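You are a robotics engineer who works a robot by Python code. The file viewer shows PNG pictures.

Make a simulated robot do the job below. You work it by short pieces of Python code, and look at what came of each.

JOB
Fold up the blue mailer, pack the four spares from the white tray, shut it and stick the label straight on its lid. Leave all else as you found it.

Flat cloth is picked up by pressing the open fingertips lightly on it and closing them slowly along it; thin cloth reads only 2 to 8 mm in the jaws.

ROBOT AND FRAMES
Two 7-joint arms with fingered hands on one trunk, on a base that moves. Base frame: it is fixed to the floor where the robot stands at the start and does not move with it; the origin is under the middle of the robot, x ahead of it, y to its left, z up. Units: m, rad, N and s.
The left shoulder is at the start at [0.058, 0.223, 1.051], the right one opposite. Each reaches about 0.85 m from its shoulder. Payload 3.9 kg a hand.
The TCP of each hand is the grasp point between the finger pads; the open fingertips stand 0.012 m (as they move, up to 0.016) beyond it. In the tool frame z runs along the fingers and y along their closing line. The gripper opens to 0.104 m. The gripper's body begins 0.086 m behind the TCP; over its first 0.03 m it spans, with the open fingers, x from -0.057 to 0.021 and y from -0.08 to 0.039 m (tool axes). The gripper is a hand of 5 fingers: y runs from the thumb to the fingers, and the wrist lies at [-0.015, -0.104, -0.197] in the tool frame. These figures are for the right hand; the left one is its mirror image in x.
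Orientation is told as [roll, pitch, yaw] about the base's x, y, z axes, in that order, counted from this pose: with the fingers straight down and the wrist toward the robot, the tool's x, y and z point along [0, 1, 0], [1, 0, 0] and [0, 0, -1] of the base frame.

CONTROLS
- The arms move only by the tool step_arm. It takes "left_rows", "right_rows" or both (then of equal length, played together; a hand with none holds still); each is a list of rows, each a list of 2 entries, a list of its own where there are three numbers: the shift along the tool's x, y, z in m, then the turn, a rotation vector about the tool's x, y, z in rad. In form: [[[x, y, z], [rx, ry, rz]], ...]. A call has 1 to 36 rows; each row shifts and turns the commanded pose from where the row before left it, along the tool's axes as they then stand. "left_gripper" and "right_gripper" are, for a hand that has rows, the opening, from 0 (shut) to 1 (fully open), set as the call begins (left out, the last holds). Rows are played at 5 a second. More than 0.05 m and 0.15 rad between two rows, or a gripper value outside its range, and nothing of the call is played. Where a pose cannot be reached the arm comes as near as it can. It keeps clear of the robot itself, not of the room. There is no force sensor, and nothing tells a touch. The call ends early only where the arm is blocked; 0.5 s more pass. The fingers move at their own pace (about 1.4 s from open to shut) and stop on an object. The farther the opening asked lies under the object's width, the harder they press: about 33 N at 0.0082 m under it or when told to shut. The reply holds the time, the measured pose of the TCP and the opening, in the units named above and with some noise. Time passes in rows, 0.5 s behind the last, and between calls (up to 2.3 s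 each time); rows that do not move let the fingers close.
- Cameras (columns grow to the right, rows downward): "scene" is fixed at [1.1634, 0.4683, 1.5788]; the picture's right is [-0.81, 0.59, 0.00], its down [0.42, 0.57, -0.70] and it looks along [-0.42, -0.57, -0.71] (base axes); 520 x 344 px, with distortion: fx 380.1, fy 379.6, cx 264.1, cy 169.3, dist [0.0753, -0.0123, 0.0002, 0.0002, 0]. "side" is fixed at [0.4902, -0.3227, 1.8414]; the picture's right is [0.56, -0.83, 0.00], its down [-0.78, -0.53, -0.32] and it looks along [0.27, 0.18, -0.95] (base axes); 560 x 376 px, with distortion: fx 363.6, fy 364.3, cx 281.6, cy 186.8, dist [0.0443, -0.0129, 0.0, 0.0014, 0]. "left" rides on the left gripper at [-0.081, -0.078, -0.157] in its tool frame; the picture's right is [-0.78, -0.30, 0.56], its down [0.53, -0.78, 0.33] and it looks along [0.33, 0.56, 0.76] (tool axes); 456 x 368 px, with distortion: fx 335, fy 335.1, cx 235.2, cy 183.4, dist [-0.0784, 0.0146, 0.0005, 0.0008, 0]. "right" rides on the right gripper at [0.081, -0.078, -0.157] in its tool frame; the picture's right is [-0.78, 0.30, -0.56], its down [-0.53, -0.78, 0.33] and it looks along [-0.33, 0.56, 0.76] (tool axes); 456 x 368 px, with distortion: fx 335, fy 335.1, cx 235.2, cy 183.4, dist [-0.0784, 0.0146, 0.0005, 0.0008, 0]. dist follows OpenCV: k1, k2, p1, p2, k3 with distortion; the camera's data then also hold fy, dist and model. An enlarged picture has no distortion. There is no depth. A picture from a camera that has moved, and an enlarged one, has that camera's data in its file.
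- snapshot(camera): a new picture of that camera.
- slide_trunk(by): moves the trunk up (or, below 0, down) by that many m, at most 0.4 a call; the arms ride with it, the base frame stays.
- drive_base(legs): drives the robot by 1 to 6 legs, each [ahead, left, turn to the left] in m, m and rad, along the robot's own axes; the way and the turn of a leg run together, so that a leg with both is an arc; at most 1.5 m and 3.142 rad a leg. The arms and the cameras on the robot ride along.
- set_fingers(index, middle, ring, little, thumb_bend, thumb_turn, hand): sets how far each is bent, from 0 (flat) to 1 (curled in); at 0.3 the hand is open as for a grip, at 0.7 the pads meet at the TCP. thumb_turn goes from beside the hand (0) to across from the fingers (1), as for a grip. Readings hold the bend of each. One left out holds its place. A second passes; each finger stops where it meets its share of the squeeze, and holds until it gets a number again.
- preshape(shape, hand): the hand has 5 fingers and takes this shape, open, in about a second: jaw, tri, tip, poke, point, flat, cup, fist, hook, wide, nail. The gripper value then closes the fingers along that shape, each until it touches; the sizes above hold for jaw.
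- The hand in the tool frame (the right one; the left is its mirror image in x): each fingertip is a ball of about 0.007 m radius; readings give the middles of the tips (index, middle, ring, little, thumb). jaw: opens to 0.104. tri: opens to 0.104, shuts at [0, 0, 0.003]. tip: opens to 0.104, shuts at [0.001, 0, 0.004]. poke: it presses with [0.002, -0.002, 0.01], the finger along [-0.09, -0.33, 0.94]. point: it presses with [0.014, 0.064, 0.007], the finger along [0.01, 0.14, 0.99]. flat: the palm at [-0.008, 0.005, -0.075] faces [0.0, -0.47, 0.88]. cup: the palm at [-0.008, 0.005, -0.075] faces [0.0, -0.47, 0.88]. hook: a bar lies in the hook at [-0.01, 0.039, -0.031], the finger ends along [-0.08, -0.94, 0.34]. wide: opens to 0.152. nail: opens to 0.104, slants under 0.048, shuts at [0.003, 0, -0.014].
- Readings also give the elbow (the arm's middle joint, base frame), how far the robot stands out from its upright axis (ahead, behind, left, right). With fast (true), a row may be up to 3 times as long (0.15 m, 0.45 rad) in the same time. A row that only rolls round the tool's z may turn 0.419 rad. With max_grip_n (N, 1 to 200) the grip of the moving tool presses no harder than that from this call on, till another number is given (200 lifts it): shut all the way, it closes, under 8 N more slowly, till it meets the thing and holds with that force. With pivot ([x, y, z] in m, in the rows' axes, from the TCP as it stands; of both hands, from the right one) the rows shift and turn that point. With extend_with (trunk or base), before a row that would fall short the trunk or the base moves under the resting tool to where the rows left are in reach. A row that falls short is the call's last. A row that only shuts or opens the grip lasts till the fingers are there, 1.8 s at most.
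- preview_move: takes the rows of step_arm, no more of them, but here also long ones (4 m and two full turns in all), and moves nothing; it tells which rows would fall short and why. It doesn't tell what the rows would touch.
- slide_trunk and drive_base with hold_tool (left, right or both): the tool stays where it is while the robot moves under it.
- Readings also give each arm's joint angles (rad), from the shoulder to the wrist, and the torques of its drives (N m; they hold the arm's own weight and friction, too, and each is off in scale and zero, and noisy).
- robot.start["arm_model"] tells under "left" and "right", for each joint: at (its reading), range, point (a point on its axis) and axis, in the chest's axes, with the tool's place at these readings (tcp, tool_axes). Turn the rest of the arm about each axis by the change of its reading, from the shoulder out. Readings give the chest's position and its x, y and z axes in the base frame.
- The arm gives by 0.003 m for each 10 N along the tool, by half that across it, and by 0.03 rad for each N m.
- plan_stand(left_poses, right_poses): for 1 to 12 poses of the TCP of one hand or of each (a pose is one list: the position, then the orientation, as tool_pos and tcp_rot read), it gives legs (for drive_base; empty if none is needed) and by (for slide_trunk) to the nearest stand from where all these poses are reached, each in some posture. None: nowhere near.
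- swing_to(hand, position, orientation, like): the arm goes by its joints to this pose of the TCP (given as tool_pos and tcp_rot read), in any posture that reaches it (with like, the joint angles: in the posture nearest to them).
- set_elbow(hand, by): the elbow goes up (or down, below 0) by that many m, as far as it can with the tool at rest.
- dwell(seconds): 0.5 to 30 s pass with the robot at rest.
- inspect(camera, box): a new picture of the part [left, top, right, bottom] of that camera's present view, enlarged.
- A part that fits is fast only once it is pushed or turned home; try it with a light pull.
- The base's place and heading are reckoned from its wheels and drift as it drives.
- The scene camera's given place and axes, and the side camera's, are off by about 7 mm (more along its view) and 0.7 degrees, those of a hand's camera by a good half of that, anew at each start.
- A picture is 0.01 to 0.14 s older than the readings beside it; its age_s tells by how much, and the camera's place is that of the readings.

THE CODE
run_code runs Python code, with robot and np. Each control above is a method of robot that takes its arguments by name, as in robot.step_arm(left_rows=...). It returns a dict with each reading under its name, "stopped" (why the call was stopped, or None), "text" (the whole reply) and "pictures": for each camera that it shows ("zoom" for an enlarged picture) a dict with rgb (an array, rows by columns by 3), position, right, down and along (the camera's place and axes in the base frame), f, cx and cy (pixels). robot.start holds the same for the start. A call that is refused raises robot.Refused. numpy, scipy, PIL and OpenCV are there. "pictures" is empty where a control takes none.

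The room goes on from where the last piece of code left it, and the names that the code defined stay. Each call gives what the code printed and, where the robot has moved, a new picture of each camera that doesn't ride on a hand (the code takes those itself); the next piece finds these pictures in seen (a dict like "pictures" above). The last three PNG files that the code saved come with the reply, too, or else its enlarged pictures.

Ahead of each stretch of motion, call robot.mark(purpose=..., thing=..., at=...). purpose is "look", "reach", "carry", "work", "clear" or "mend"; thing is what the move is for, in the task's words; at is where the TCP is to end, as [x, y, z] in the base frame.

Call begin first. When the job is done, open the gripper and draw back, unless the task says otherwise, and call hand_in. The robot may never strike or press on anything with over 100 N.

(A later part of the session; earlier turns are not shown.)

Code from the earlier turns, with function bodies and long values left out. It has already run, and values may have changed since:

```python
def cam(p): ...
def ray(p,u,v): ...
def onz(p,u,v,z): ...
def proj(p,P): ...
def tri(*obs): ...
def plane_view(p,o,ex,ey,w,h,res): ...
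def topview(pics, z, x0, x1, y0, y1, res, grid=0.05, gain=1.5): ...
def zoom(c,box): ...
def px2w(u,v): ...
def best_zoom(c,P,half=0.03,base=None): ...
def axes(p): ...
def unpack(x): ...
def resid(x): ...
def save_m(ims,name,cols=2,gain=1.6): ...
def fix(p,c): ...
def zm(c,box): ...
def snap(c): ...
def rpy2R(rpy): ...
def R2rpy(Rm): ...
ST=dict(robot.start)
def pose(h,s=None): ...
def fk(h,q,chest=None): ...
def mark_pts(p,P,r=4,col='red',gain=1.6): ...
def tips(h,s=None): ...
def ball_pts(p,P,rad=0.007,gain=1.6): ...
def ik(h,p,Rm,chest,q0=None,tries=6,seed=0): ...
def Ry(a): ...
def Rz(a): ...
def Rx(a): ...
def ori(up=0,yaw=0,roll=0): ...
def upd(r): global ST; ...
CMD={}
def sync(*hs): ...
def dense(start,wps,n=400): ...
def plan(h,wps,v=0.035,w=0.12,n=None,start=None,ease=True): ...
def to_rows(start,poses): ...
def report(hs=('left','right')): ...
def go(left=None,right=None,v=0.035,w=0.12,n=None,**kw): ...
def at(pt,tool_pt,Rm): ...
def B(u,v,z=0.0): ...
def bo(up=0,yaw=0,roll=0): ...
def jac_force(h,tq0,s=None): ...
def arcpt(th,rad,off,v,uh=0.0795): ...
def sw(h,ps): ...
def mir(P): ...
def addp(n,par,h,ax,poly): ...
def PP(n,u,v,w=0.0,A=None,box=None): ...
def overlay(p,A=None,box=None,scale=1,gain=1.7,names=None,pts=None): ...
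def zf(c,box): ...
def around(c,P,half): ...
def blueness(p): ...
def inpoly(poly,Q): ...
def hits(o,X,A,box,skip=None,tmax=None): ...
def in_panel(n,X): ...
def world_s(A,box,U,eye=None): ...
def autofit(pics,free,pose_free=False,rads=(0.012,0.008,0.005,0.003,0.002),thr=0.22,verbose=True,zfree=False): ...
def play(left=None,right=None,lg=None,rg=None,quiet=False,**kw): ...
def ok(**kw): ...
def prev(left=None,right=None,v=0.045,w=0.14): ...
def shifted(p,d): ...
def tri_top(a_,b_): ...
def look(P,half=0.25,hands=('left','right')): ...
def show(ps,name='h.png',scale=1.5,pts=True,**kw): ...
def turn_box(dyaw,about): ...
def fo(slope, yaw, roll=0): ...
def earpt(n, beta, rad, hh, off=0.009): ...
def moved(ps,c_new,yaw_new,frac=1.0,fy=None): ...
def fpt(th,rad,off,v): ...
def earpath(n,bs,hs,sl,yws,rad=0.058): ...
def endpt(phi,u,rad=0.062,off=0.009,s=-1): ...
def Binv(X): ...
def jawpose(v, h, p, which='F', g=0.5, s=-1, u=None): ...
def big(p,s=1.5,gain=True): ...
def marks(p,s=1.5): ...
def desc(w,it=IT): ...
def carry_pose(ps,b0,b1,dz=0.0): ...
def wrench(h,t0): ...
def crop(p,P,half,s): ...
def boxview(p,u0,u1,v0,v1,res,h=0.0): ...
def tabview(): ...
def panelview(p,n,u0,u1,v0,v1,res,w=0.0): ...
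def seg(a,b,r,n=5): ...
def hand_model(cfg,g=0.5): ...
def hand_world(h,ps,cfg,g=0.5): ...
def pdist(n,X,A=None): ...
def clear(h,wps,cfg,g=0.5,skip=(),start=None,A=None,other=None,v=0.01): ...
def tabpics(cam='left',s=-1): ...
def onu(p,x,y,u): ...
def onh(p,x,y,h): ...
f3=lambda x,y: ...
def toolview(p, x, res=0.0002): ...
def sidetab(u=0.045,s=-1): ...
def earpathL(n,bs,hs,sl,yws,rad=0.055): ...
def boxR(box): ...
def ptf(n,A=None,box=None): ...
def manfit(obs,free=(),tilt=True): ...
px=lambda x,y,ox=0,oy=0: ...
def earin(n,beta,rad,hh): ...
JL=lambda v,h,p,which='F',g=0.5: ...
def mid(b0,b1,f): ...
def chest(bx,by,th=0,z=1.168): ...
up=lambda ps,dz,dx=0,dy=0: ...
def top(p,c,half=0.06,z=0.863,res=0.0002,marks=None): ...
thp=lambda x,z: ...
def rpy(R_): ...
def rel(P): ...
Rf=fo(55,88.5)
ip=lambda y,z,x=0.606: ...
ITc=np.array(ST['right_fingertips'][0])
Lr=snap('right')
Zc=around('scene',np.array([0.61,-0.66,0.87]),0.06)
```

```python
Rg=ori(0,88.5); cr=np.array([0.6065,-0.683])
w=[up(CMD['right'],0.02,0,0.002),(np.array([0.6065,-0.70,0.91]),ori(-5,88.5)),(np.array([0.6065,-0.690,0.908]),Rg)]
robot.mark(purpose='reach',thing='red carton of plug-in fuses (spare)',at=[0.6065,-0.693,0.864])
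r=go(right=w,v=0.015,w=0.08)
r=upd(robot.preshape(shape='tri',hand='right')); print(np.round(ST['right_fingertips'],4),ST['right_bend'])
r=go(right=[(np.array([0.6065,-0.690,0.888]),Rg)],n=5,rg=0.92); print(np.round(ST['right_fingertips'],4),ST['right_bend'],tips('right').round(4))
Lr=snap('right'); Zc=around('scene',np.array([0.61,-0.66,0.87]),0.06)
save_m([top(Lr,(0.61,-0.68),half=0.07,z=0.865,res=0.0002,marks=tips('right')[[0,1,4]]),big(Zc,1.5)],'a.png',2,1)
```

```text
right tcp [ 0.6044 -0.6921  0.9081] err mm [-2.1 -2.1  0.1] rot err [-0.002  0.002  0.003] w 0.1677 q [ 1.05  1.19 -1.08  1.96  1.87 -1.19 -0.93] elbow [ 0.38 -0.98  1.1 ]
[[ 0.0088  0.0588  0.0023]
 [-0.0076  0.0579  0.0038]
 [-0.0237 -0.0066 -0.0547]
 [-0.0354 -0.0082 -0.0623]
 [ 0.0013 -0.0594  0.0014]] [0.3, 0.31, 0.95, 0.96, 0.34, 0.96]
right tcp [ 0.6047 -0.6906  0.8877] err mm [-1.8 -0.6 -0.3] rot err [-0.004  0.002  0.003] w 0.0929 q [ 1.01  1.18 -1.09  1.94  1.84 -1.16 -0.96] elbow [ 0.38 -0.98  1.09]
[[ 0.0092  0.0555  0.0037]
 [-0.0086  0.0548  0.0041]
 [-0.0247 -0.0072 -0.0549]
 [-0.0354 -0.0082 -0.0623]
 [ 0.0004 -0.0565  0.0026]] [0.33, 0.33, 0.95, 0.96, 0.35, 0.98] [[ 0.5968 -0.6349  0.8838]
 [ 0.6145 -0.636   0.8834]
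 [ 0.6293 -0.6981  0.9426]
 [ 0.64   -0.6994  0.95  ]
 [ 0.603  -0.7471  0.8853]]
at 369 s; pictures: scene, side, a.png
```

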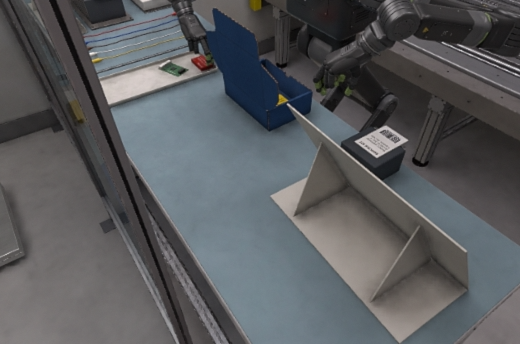

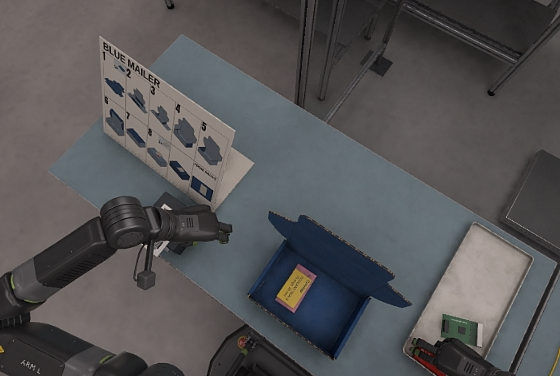

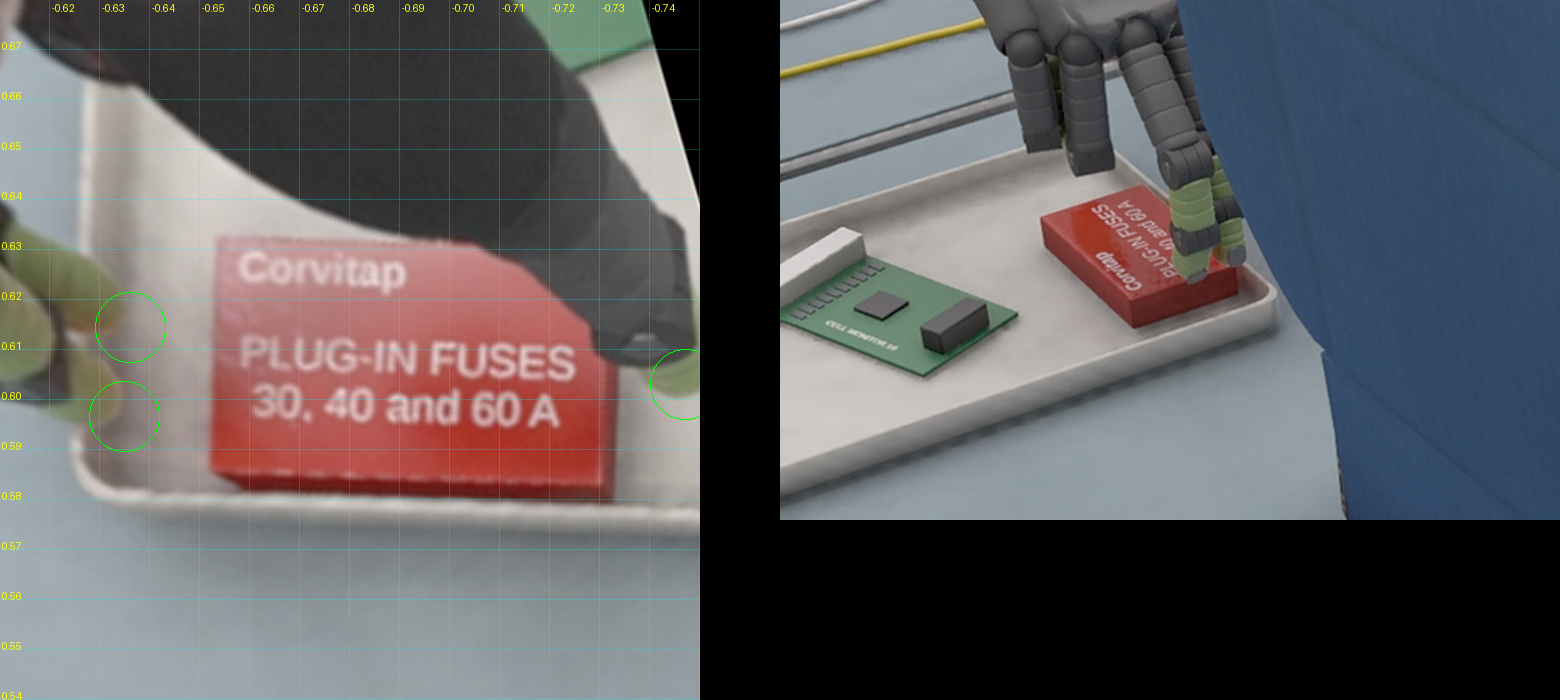

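```python
r=go(right=[(np.array([0.609,-0.6965,0.877]),Rg),(np.array([0.609,-0.697,0.8642]),Rg)],v=0.008); print(tips('right').round(4)[[0,1,4]])
if pose('right')[0][2]<0.867:
    r=play(right=[CMD['right']],rg=0.55,max_grip_n=12); print(tips('right').round(4)[[0,1,4]])
    if ST['right_width']>0.068:
        robot.mark(purpose='carry',thing='red carton of plug-in fuses into the mailer',at=list(B(0,-0.045,0.017)))
        r=go(right=[up(CMD['right'],0.012,0.003),up(CMD['right'],0.04,0.003)],v=0.01); print(np.round(ST['right_fingertips'],4)[[0,1,4]])
Lr=snap('right'); Zc=around('scene',np.array([0.61,-0.69,0.89]),0.07)
save_m([big(Lr,1.5),big(Zc,1.5)],'a.png',2,1)
```

```text
right tcp [ 0.6074 -0.6985  0.8652] err mm [-1.6 -1.5  1. ] rot err [ 0.004 -0.002  0.003] w 0.0926 q [ 0.96  1.17 -1.1   1.9   1.84 -1.12 -1.02] elbow [ 0.37 -0.98  1.09]
[[ 0.5995 -0.6428  0.8617]
 [ 0.6173 -0.6439  0.8613]
 [ 0.6057 -0.755   0.8624]]
right tcp [ 0.6072 -0.6988  0.8656] err mm [-1.8 -1.8  1.4] rot err [ 0.006 -0.004  0.003] w 0.0769 q [ 0.96  1.18 -1.1   1.9   1.84 -1.12 -1.02] elbow [ 0.37 -0.98  1.09]
[[ 0.5987 -0.6538  0.8612]
 [ 0.6162 -0.653   0.8614]
 [ 0.6066 -0.744   0.8624]]
right tcp [ 0.6126 -0.6989  0.9043] err mm [ 0.6 -1.9  0.1] rot err [0.    0.    0.001] w 0.0751 q [ 1.05  1.18 -1.09  1.92  1.88 -1.19 -0.97] elbow [ 0.38 -0.98  1.1 ]
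[[ 0.0095  0.0448  0.0046]
 [-0.0091  0.0464  0.0038]
 [-0.0004 -0.0452  0.0029]]
at 373 s; pictures: scene, side, a.png
```

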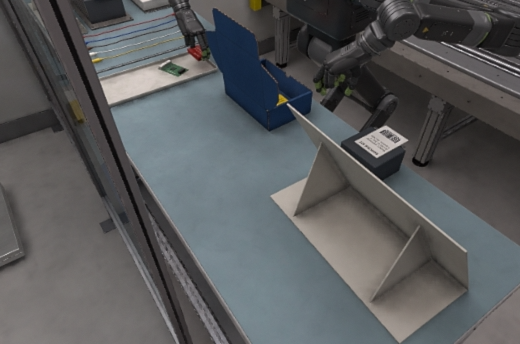

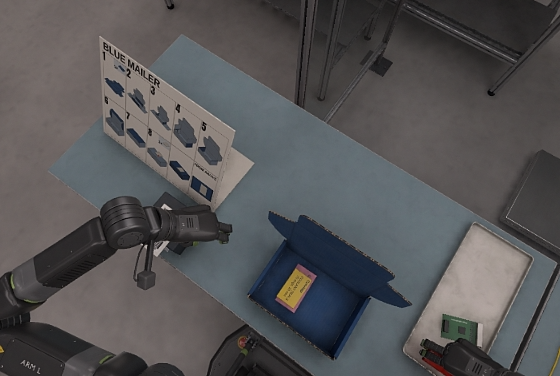

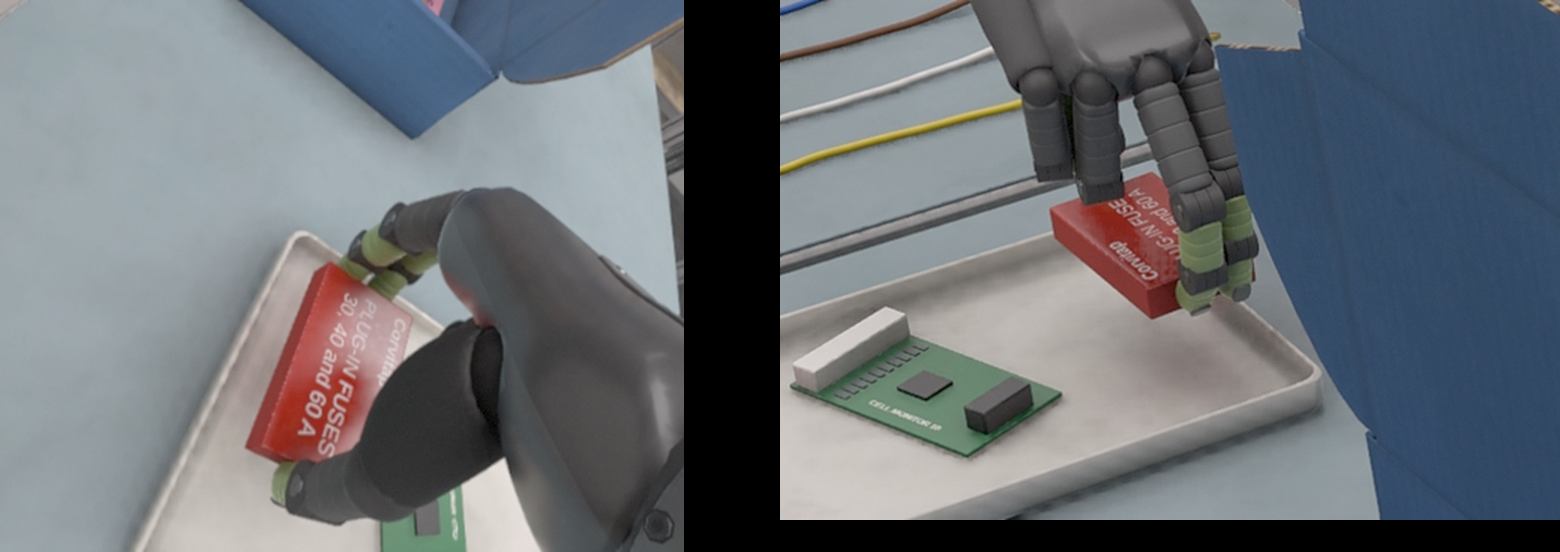

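```python
for yw in (0,8,15):
    Rb=bo(0,yw); pT=B(0.0,-0.040,0.0165)
    w=[(np.array([0.58,-0.64,0.945]),ori(0,75)),(np.array([0.545,-0.55,0.968]),ori(0,55)),(B(-0.006,-0.085,0.118),bo(0,25)),(B(-0.002,-0.042,0.10),Rb),(pT+[0,0,0.03],Rb),(pT,Rb)]
    print(yw,clear('right',w,'jaw',0.85),round(sw('right',w[-3]),3),round(sw('right',w[-1]),3),ok(right=w))
```

```text
preview(15): ['every row is in reach']
0 {'floor': ('0.0025', 'fing', '43'), 'bench': ('0.0055', 'fing', '43')} 0.323 0.341 True
preview(14): ['every row is in reach']
8 {'lid': ('0.0087', 'fing', '41'), 'back': ('0.0085', 'fing', '41'), 'floor': ('0.0025', 'fing', '41'), 'bench': ('0.0055', 'fing', '41')} 0.314 0.332 True
preview(13): ['every row is in reach']
15 {'lid': ('0.0049', 'fing', '41'), 'back': ('0.0047', 'fing', '41'), 'floor': ('0.0025', 'fing', '41'), 'bench': ('0.0055', 'fing', '41')} 0.307 0.326 True
at 373 s; pictures: scene, side
```

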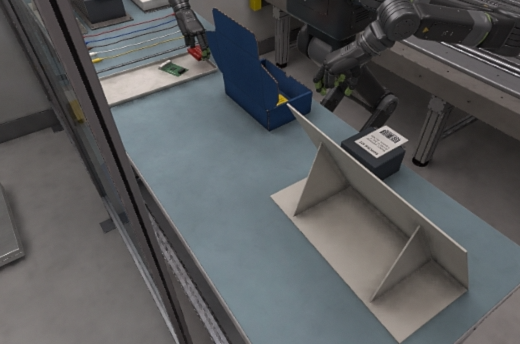

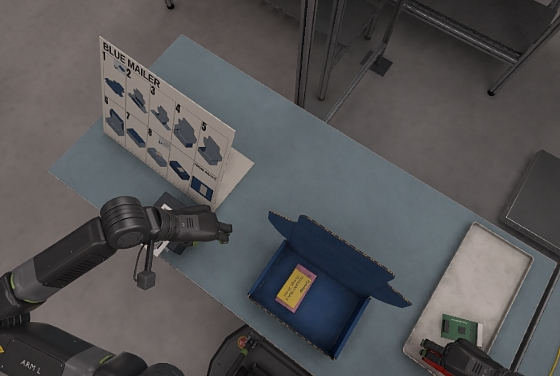

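```python
Rb=bo(0,0); pT=B(0.0,-0.040,0.0165)
w=[(np.array([0.58,-0.64,0.945]),ori(0,75)),(np.array([0.545,-0.55,0.968]),ori(0,55)),(B(-0.006,-0.085,0.118),bo(0,25)),(B(-0.002,-0.042,0.10),Rb),(pT+[0,0,0.06],Rb)]
r=go(right=w,v=0.028,w=0.1)
V=look(B(0,0,0.1),0.25); show(V)
```

```text
right tcp [ 0.558  -0.4048  0.926 ] err mm [ 0.4 -0.9  0. ] rot err [-0.003 -0.003  0.004] w 0.0752 q [ 1.55  0.09 -1.69  2.18  0.88 -1.82  2.04] elbow [ 0.58 -0.69  1.14]
at 378 s; pictures: scene, side, h.png
```

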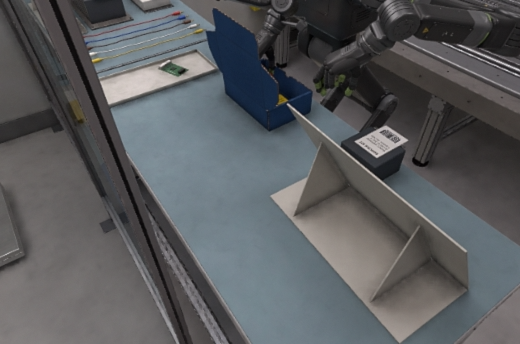

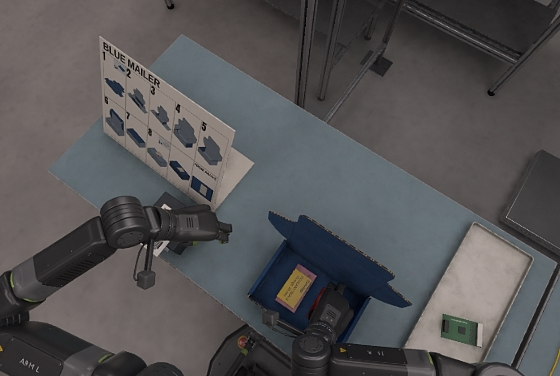

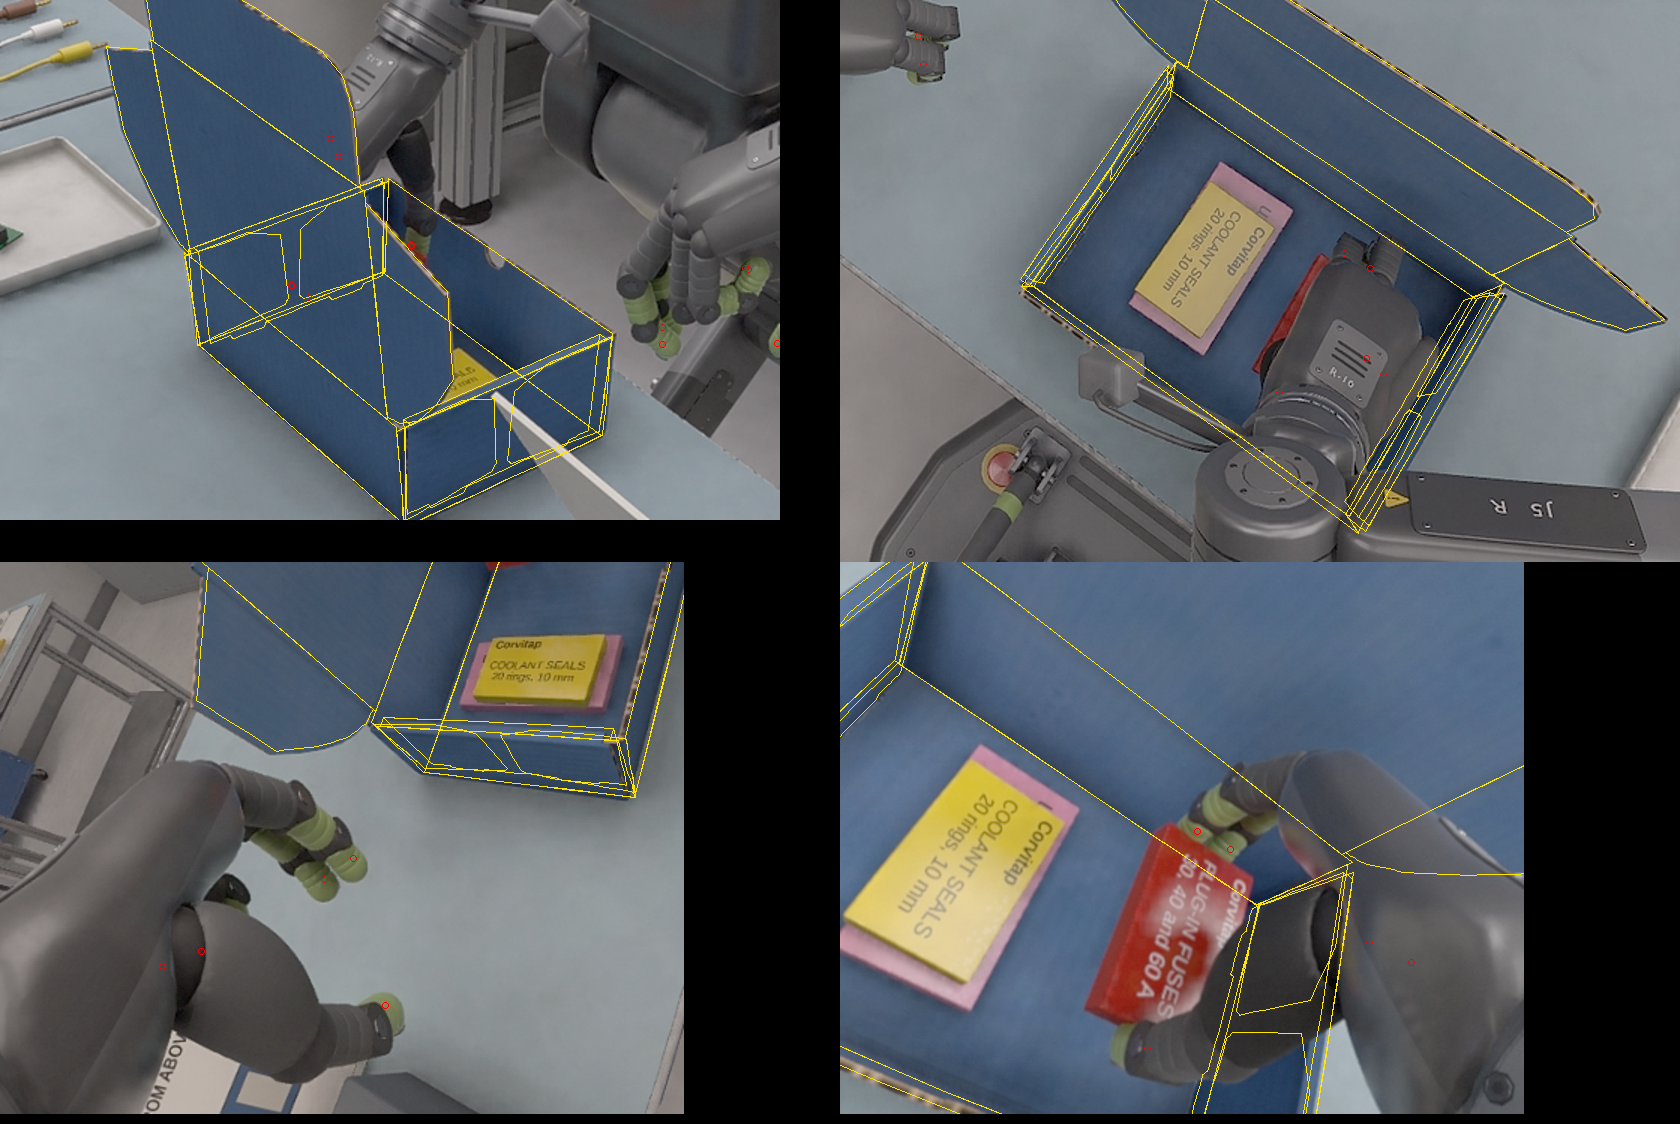

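```python
r=go(right=[(pT,Rb)],v=0.016)
if not r['bad']:
    robot.mark(purpose='clear',thing='red carton of plug-in fuses',at=list(pT+[0,0,0.09]))
    r=play(right=[CMD['right']],rg=0.88)
    Rp=ori(0,109.6); cp=np.array([0.708,-0.725])
    w=[(pT+[0,0,0.05],Rb),(B(-0.006,-0.045,0.108),Rb),(B(-0.012,-0.09,0.12),bo(0,25)),(np.array([0.54,-0.55,0.968]),ori(0,55)),(np.array([0.60,-0.675,0.95]),ori(0,88)),(np.r_[cp,0.905],Rp)]
    print(clear('right',w,'jaw',0.9))
    robot.mark(purpose='reach',thing='cell monitor circuit board (spare)',at=[cp[0],cp[1],0.864])
    if ok(right=w):
        r=go(right=w,v=0.036,w=0.12)
Zr=zm('right',[130,130,370,340]); Zs=around('side',B(0,0,0),0.16)
save_m([top(Zr,cp,half=0.07,z=0.861,res=0.0002,marks=tips('right')[[0,1,4]]),top(Zs,B(0,0)[:2],half=0.14,z=0.8635,res=0.0004)],'a.png',2,1)
```

```text
right tcp [ 0.5571 -0.4048  0.8665] err mm [-0.5 -0.9  0.5] rot err [-0.003 -0.001  0.004] w 0.0749 q [ 1.48  0.08 -1.83  2.13  0.74 -1.75  2.07] elbow [ 0.58 -0.69  1.11]
right tcp [ 0.5572 -0.4048  0.8669] err mm [-0.4 -0.9  0.9] rot err [-0.003 -0.001  0.004] w 0.0905 q [ 1.48  0.08 -1.83  2.14  0.74 -1.75  2.07] elbow [ 0.58 -0.69  1.11]
{}
preview(18): ['every row is in reach']
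right tcp [ 0.7072 -0.7251  0.9051] err mm [-0.8 -0.1  0.1] rot err [-0.002  0.     0.002] w 0.0905 q [ 1.51  0.88 -1.61  1.31  2.18 -1.42 -1.59] elbow [ 0.47 -0.92  1.14]
at 385 s; pictures: scene, side, a.png
```

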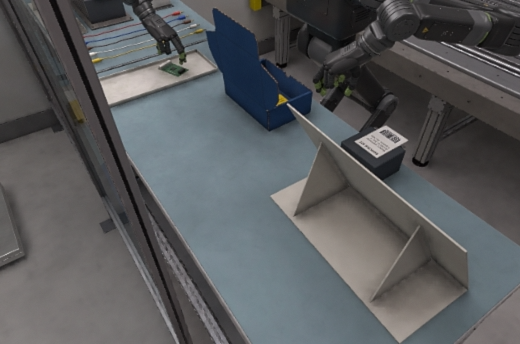

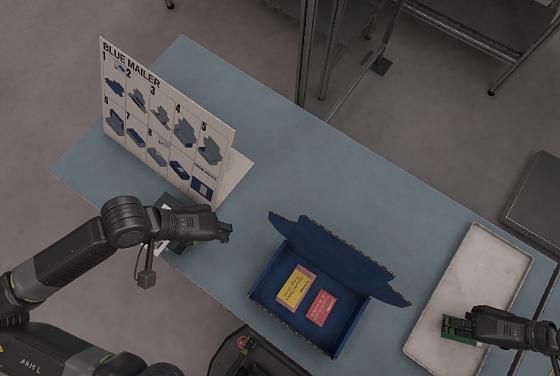

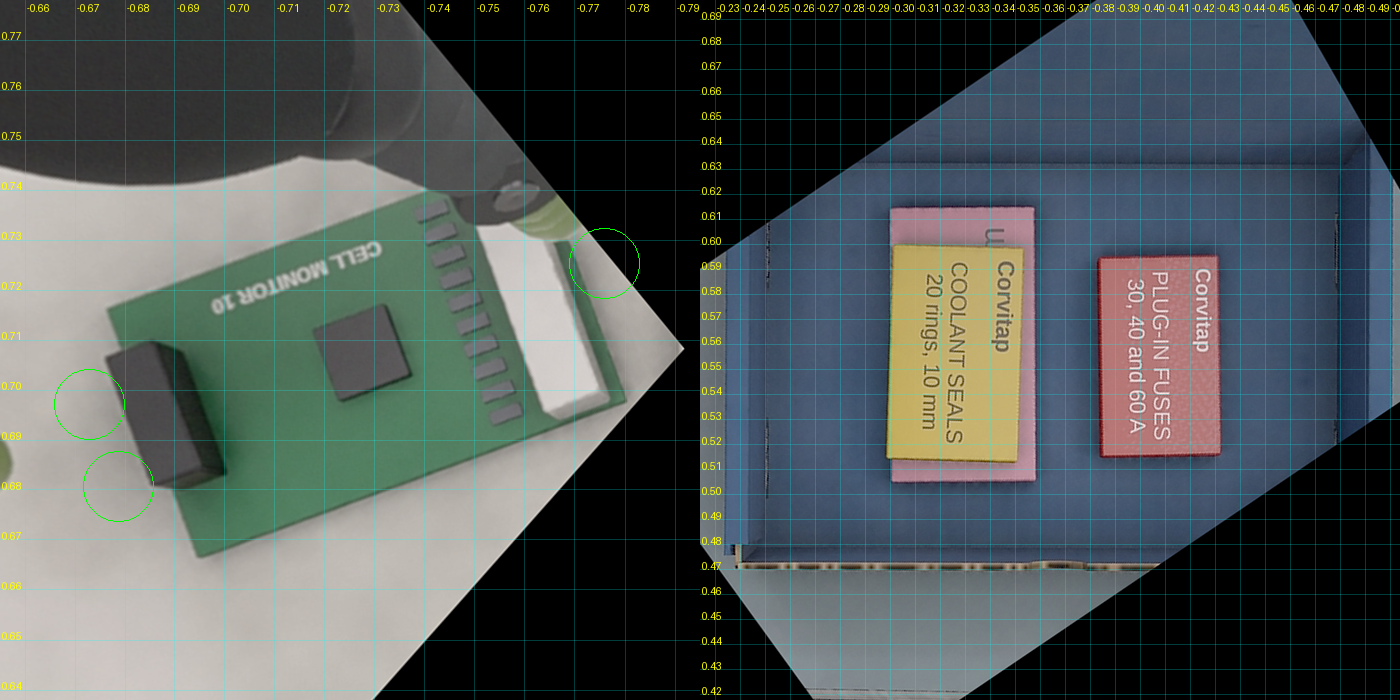

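```python
cp=np.array([0.7088,-0.7222])
r=go(right=[(np.r_[cp,0.885],Rp),(np.r_[cp,0.8638],Rp)],v=0.012,rg=1.0); print(tips('right').round(4)[[0,1,4]])
if pose('right')[0][2]<0.867:
    r=play(right=[CMD['right']],rg=0.65,max_grip_n=10); print(tips('right').round(4)[[0,1,4]])
Lr=snap('right'); Zc=around('scene',np.r_[cp,0.87],0.06)
save_m([big(Lr,1.5),big(Zc,1.5)],'a.png',2,1)
```

```text
right tcp [ 0.7094 -0.7216  0.8658] err mm [0.6 0.6 2. ] rot err [ 0.001 -0.001  0.001] w 0.0985 q [ 1.47  0.86 -1.65  1.28  2.2  -1.36 -1.65] elbow [ 0.48 -0.92  1.13]
[[ 0.6816 -0.6687  0.8627]
 [ 0.698  -0.6626  0.8622]
 [ 0.7287 -0.7769  0.8636]]
right tcp [ 0.7099 -0.7219  0.866 ] err mm [1.1 0.3 2.2] rot err [ 0.005 -0.003  0.003] w 0.0864 q [ 1.46  0.86 -1.65  1.28  2.2  -1.36 -1.65] elbow [ 0.48 -0.92  1.13]
[[ 0.6844 -0.6761  0.862 ]
 [ 0.7002 -0.6699  0.8621]
 [ 0.7261 -0.7675  0.8624]]
at 388 s; pictures: scene, side, a.png
```

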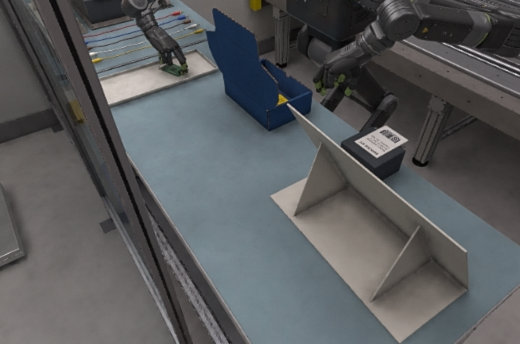

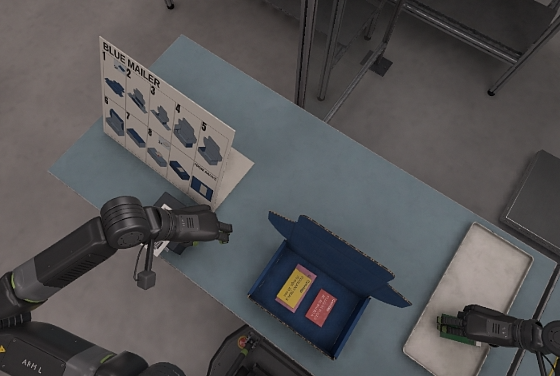

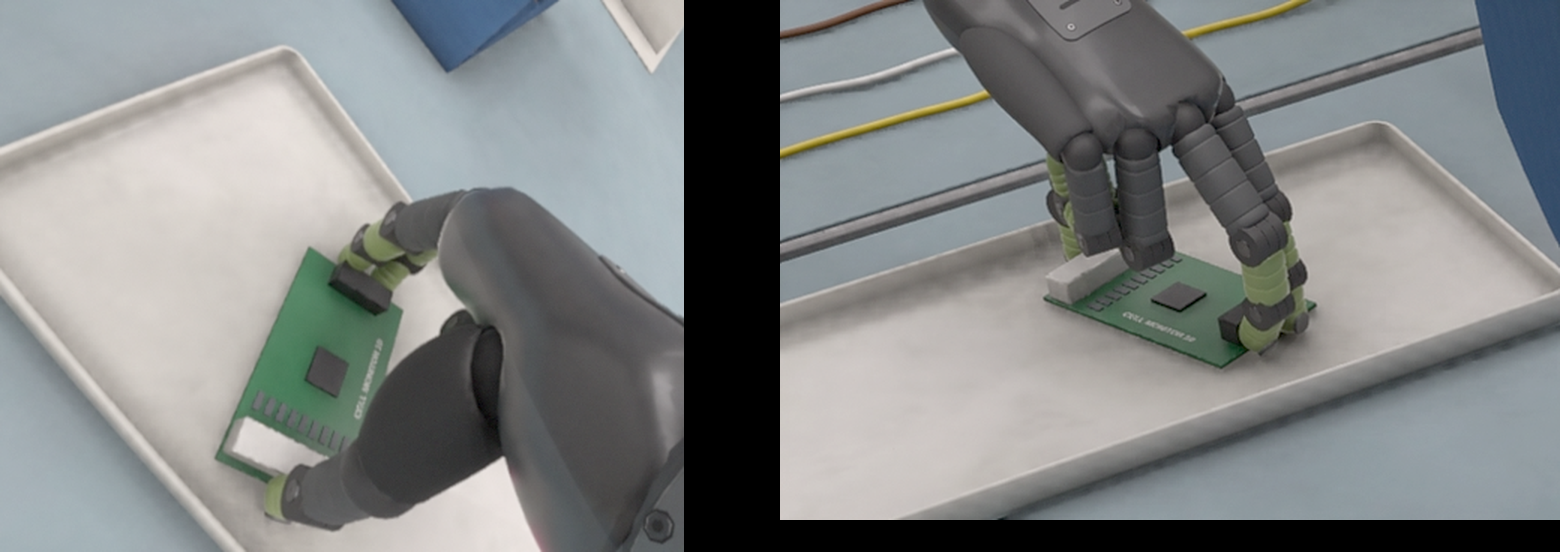

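```python
robot.mark(purpose='carry',thing='cell monitor circuit board into the mailer',at=list(B(0,-0.042,0.031)))
r=go(right=[up(CMD['right'],0.01),up(CMD['right'],0.035,-0.008,0.002)],v=0.008); print(np.round(ST['right_fingertips'],4)[[0,1,4]])
Lr=snap('right'); Zc=around('scene',np.r_[cp,0.89],0.06)
save_m([big(Lr,1.5),big(Zc,1.5)],'a.png',2,1)
```

```text
right tcp [ 0.7015 -0.719   0.8992] err mm [0.7 1.2 0.4] rot err [-0.003 -0.004  0.001] w 0.0868 q [ 1.52  0.9  -1.62  1.36  2.19 -1.39 -1.57] elbow [ 0.47 -0.92  1.14]
[[ 0.0085  0.0517  0.0042]
 [-0.0085  0.0522  0.0042]
 [ 0.0002 -0.0484  0.0034]]
at 390 s; pictures: scene, side, a.png
```

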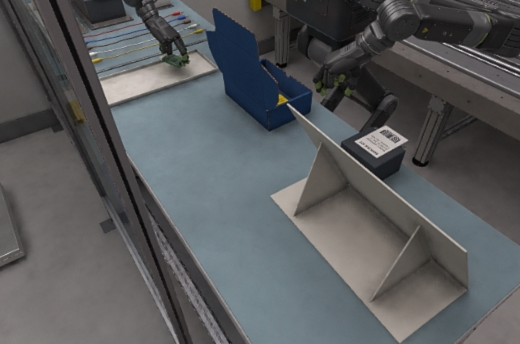

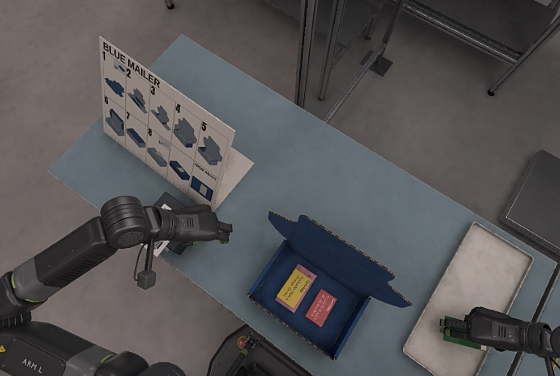

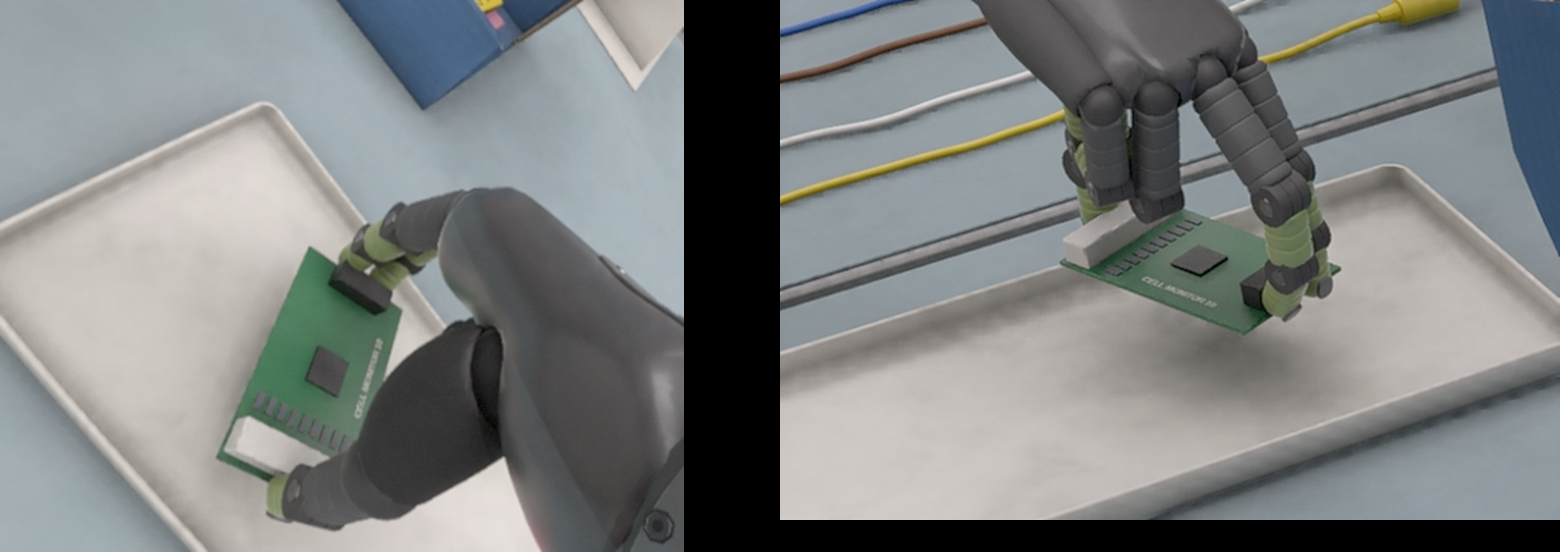

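```python
Rb=bo(0,0); pT=np.array([0.555,-0.405,0.8802])
w=[(np.array([0.60,-0.675,0.945]),ori(0,88)),(np.array([0.54,-0.55,0.968]),ori(0,55)),(B(-0.01,-0.085,0.118),bo(0,25)),(B(-0.003,-0.042,0.10),Rb),(pT+[0,0,0.035],Rb)]
print(clear('right',w+[(pT,Rb)],'jaw',0.98))
if ok(right=w+[(pT,Rb)]):
    r=go(right=w,v=0.028,w=0.1)
    if not r['bad'] and ST['right_width']>0.082: r=go(right=[(pT,Rb)],v=0.012)
V=look(B(0,0,0.1),0.25); show(V)
```

```text
{'front': ('0.0079', 'thumb', '50')}
preview(17): ['every row is in reach']
right tcp [ 0.5548 -0.4055  0.915 ] err mm [-0.2 -0.5 -0.2] rot err [-0.002 -0.002 -0.001] w 0.087 q [ 1.66  0.07 -1.78  2.19  0.94 -1.73  2.13] elbow [ 0.59 -0.69  1.17]
right tcp [ 0.5548 -0.4051  0.8806] err mm [-0.2 -0.1  0.4] rot err [-0.004 -0.001 -0.001] w 0.087 q [ 1.59  0.06 -1.87  2.16  0.84 -1.69  2.15] elbow [ 0.59 -0.68  1.15]
at 397 s; pictures: scene, side, h.png
```

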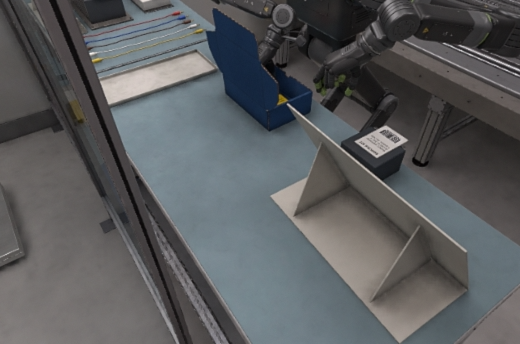

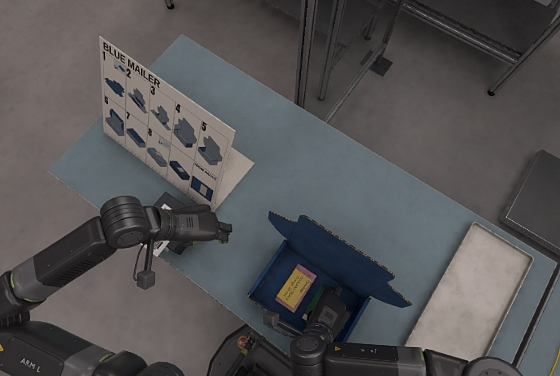

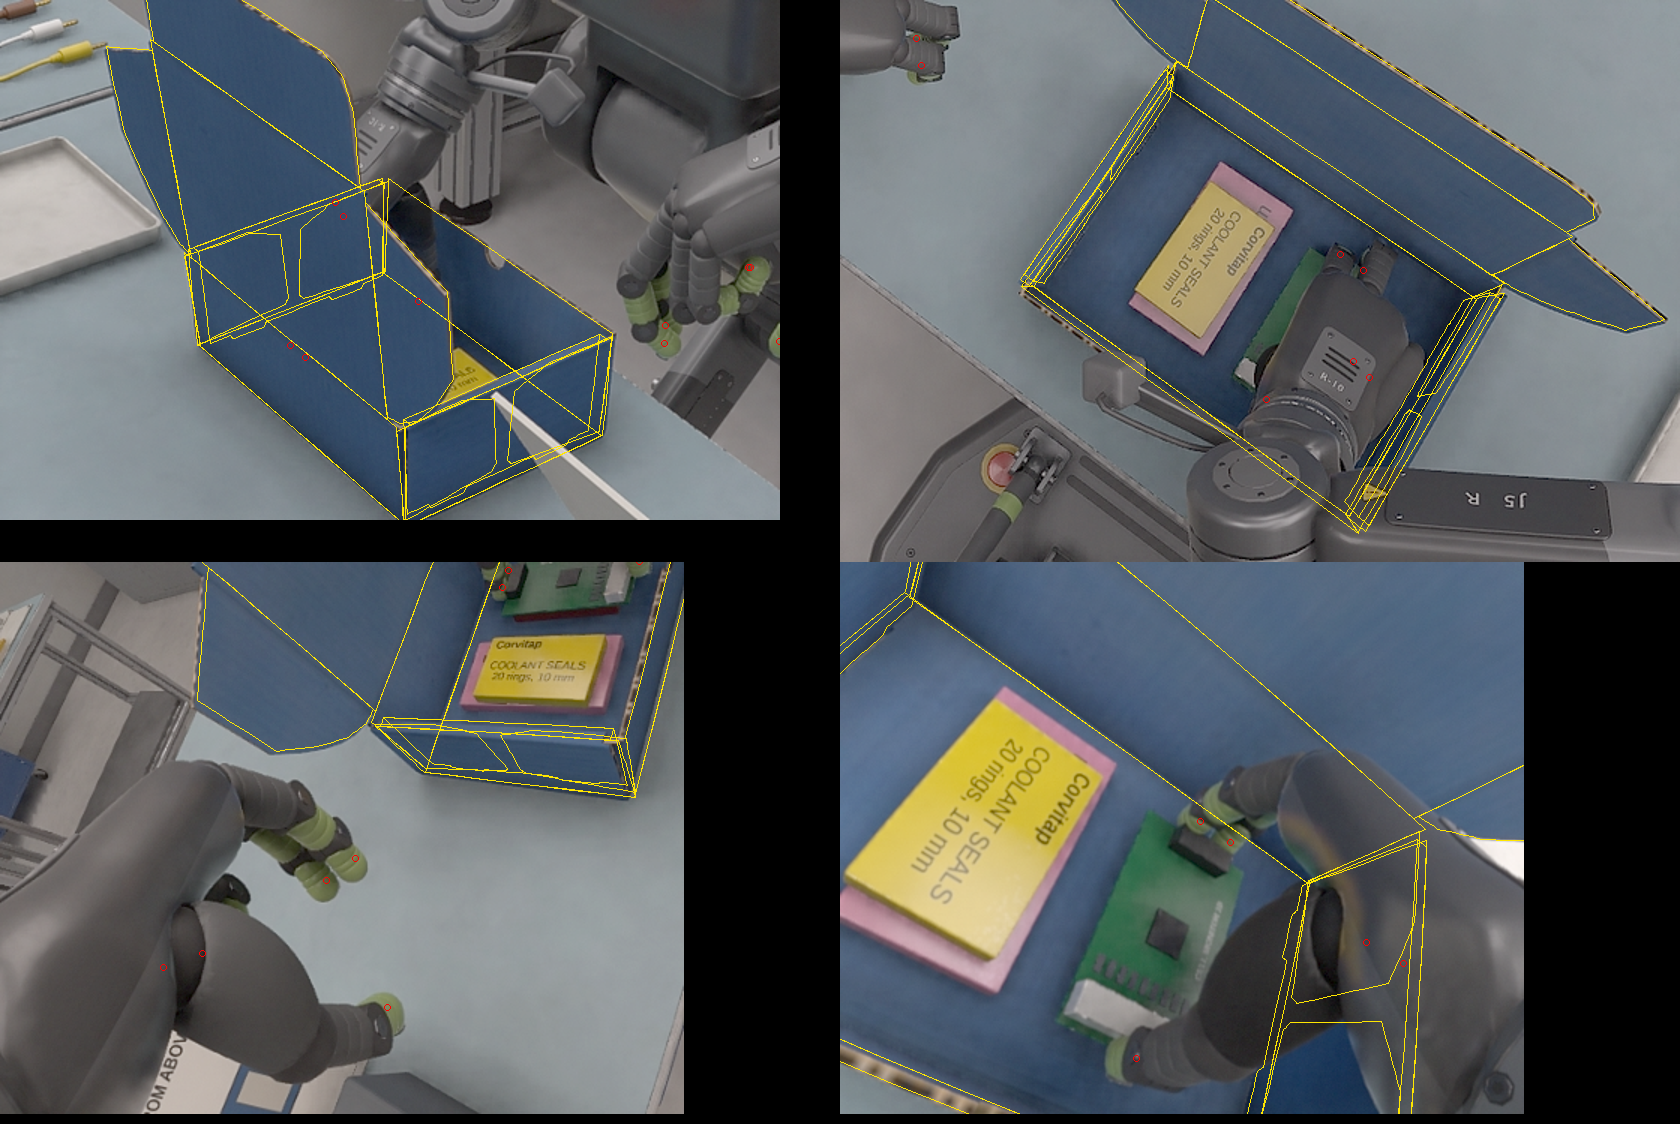

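```python
robot.mark(purpose='clear',thing='cell monitor circuit board',at=list(B(-0.05,-0.06,0.17)))
r=play(right=[CMD['right']],rg=0.98)
w=[(pT+[0,0,0.05],Rb),(B(-0.006,-0.042,0.115),Rb),(B(-0.04,-0.05,0.165),bo(5,5))]
print(clear('right',w,'jaw',1.0),clear('right',w[-1:],'index',start=w[-1]))
if ok(right=w):
    r=go(right=w,left=[CMD['left']],v=0.03,w=0.1,max_grip_n=200)
Zs=around('side',B(0,0,0),0.16); save_m([big(Zs,1.5),big(snap('left'),1.5),big(snap('right'),1.5)],'a.png',2,1)
```

```text
right tcp [ 0.5562 -0.4055  0.8811] err mm [ 1.2 -0.5  0.9] rot err [-0.002 -0.002 -0.001] w 0.0968 q [ 1.59  0.06 -1.87  2.16  0.84 -1.69  2.15] elbow [ 0.58 -0.68  1.15]
{'front': ('0.0096', 'thumb', '0')} {}
preview(5): ['every row is in reach']
left tcp [ 0.528  -0.1059  1.0189] err mm [-1.3  0.6 -0.6] rot err [-0.002 -0.002 -0.   ] w 0.0464 q [ 1.9   1.87 -1.6   2.3   1.88 -1.19 -0.34] elbow [0.19 0.09 1.15]
right tcp [ 0.5177 -0.4152  1.0151] err mm [ 0.2 -1.6  0.6] rot err [-0.001  0.001  0.003] w 0.0968 q [ 1.95  0.06 -1.61  2.36  1.2  -1.75  2.19] elbow [ 0.57 -0.68  1.27]
at 404 s; pictures: scene, side, a.png
```

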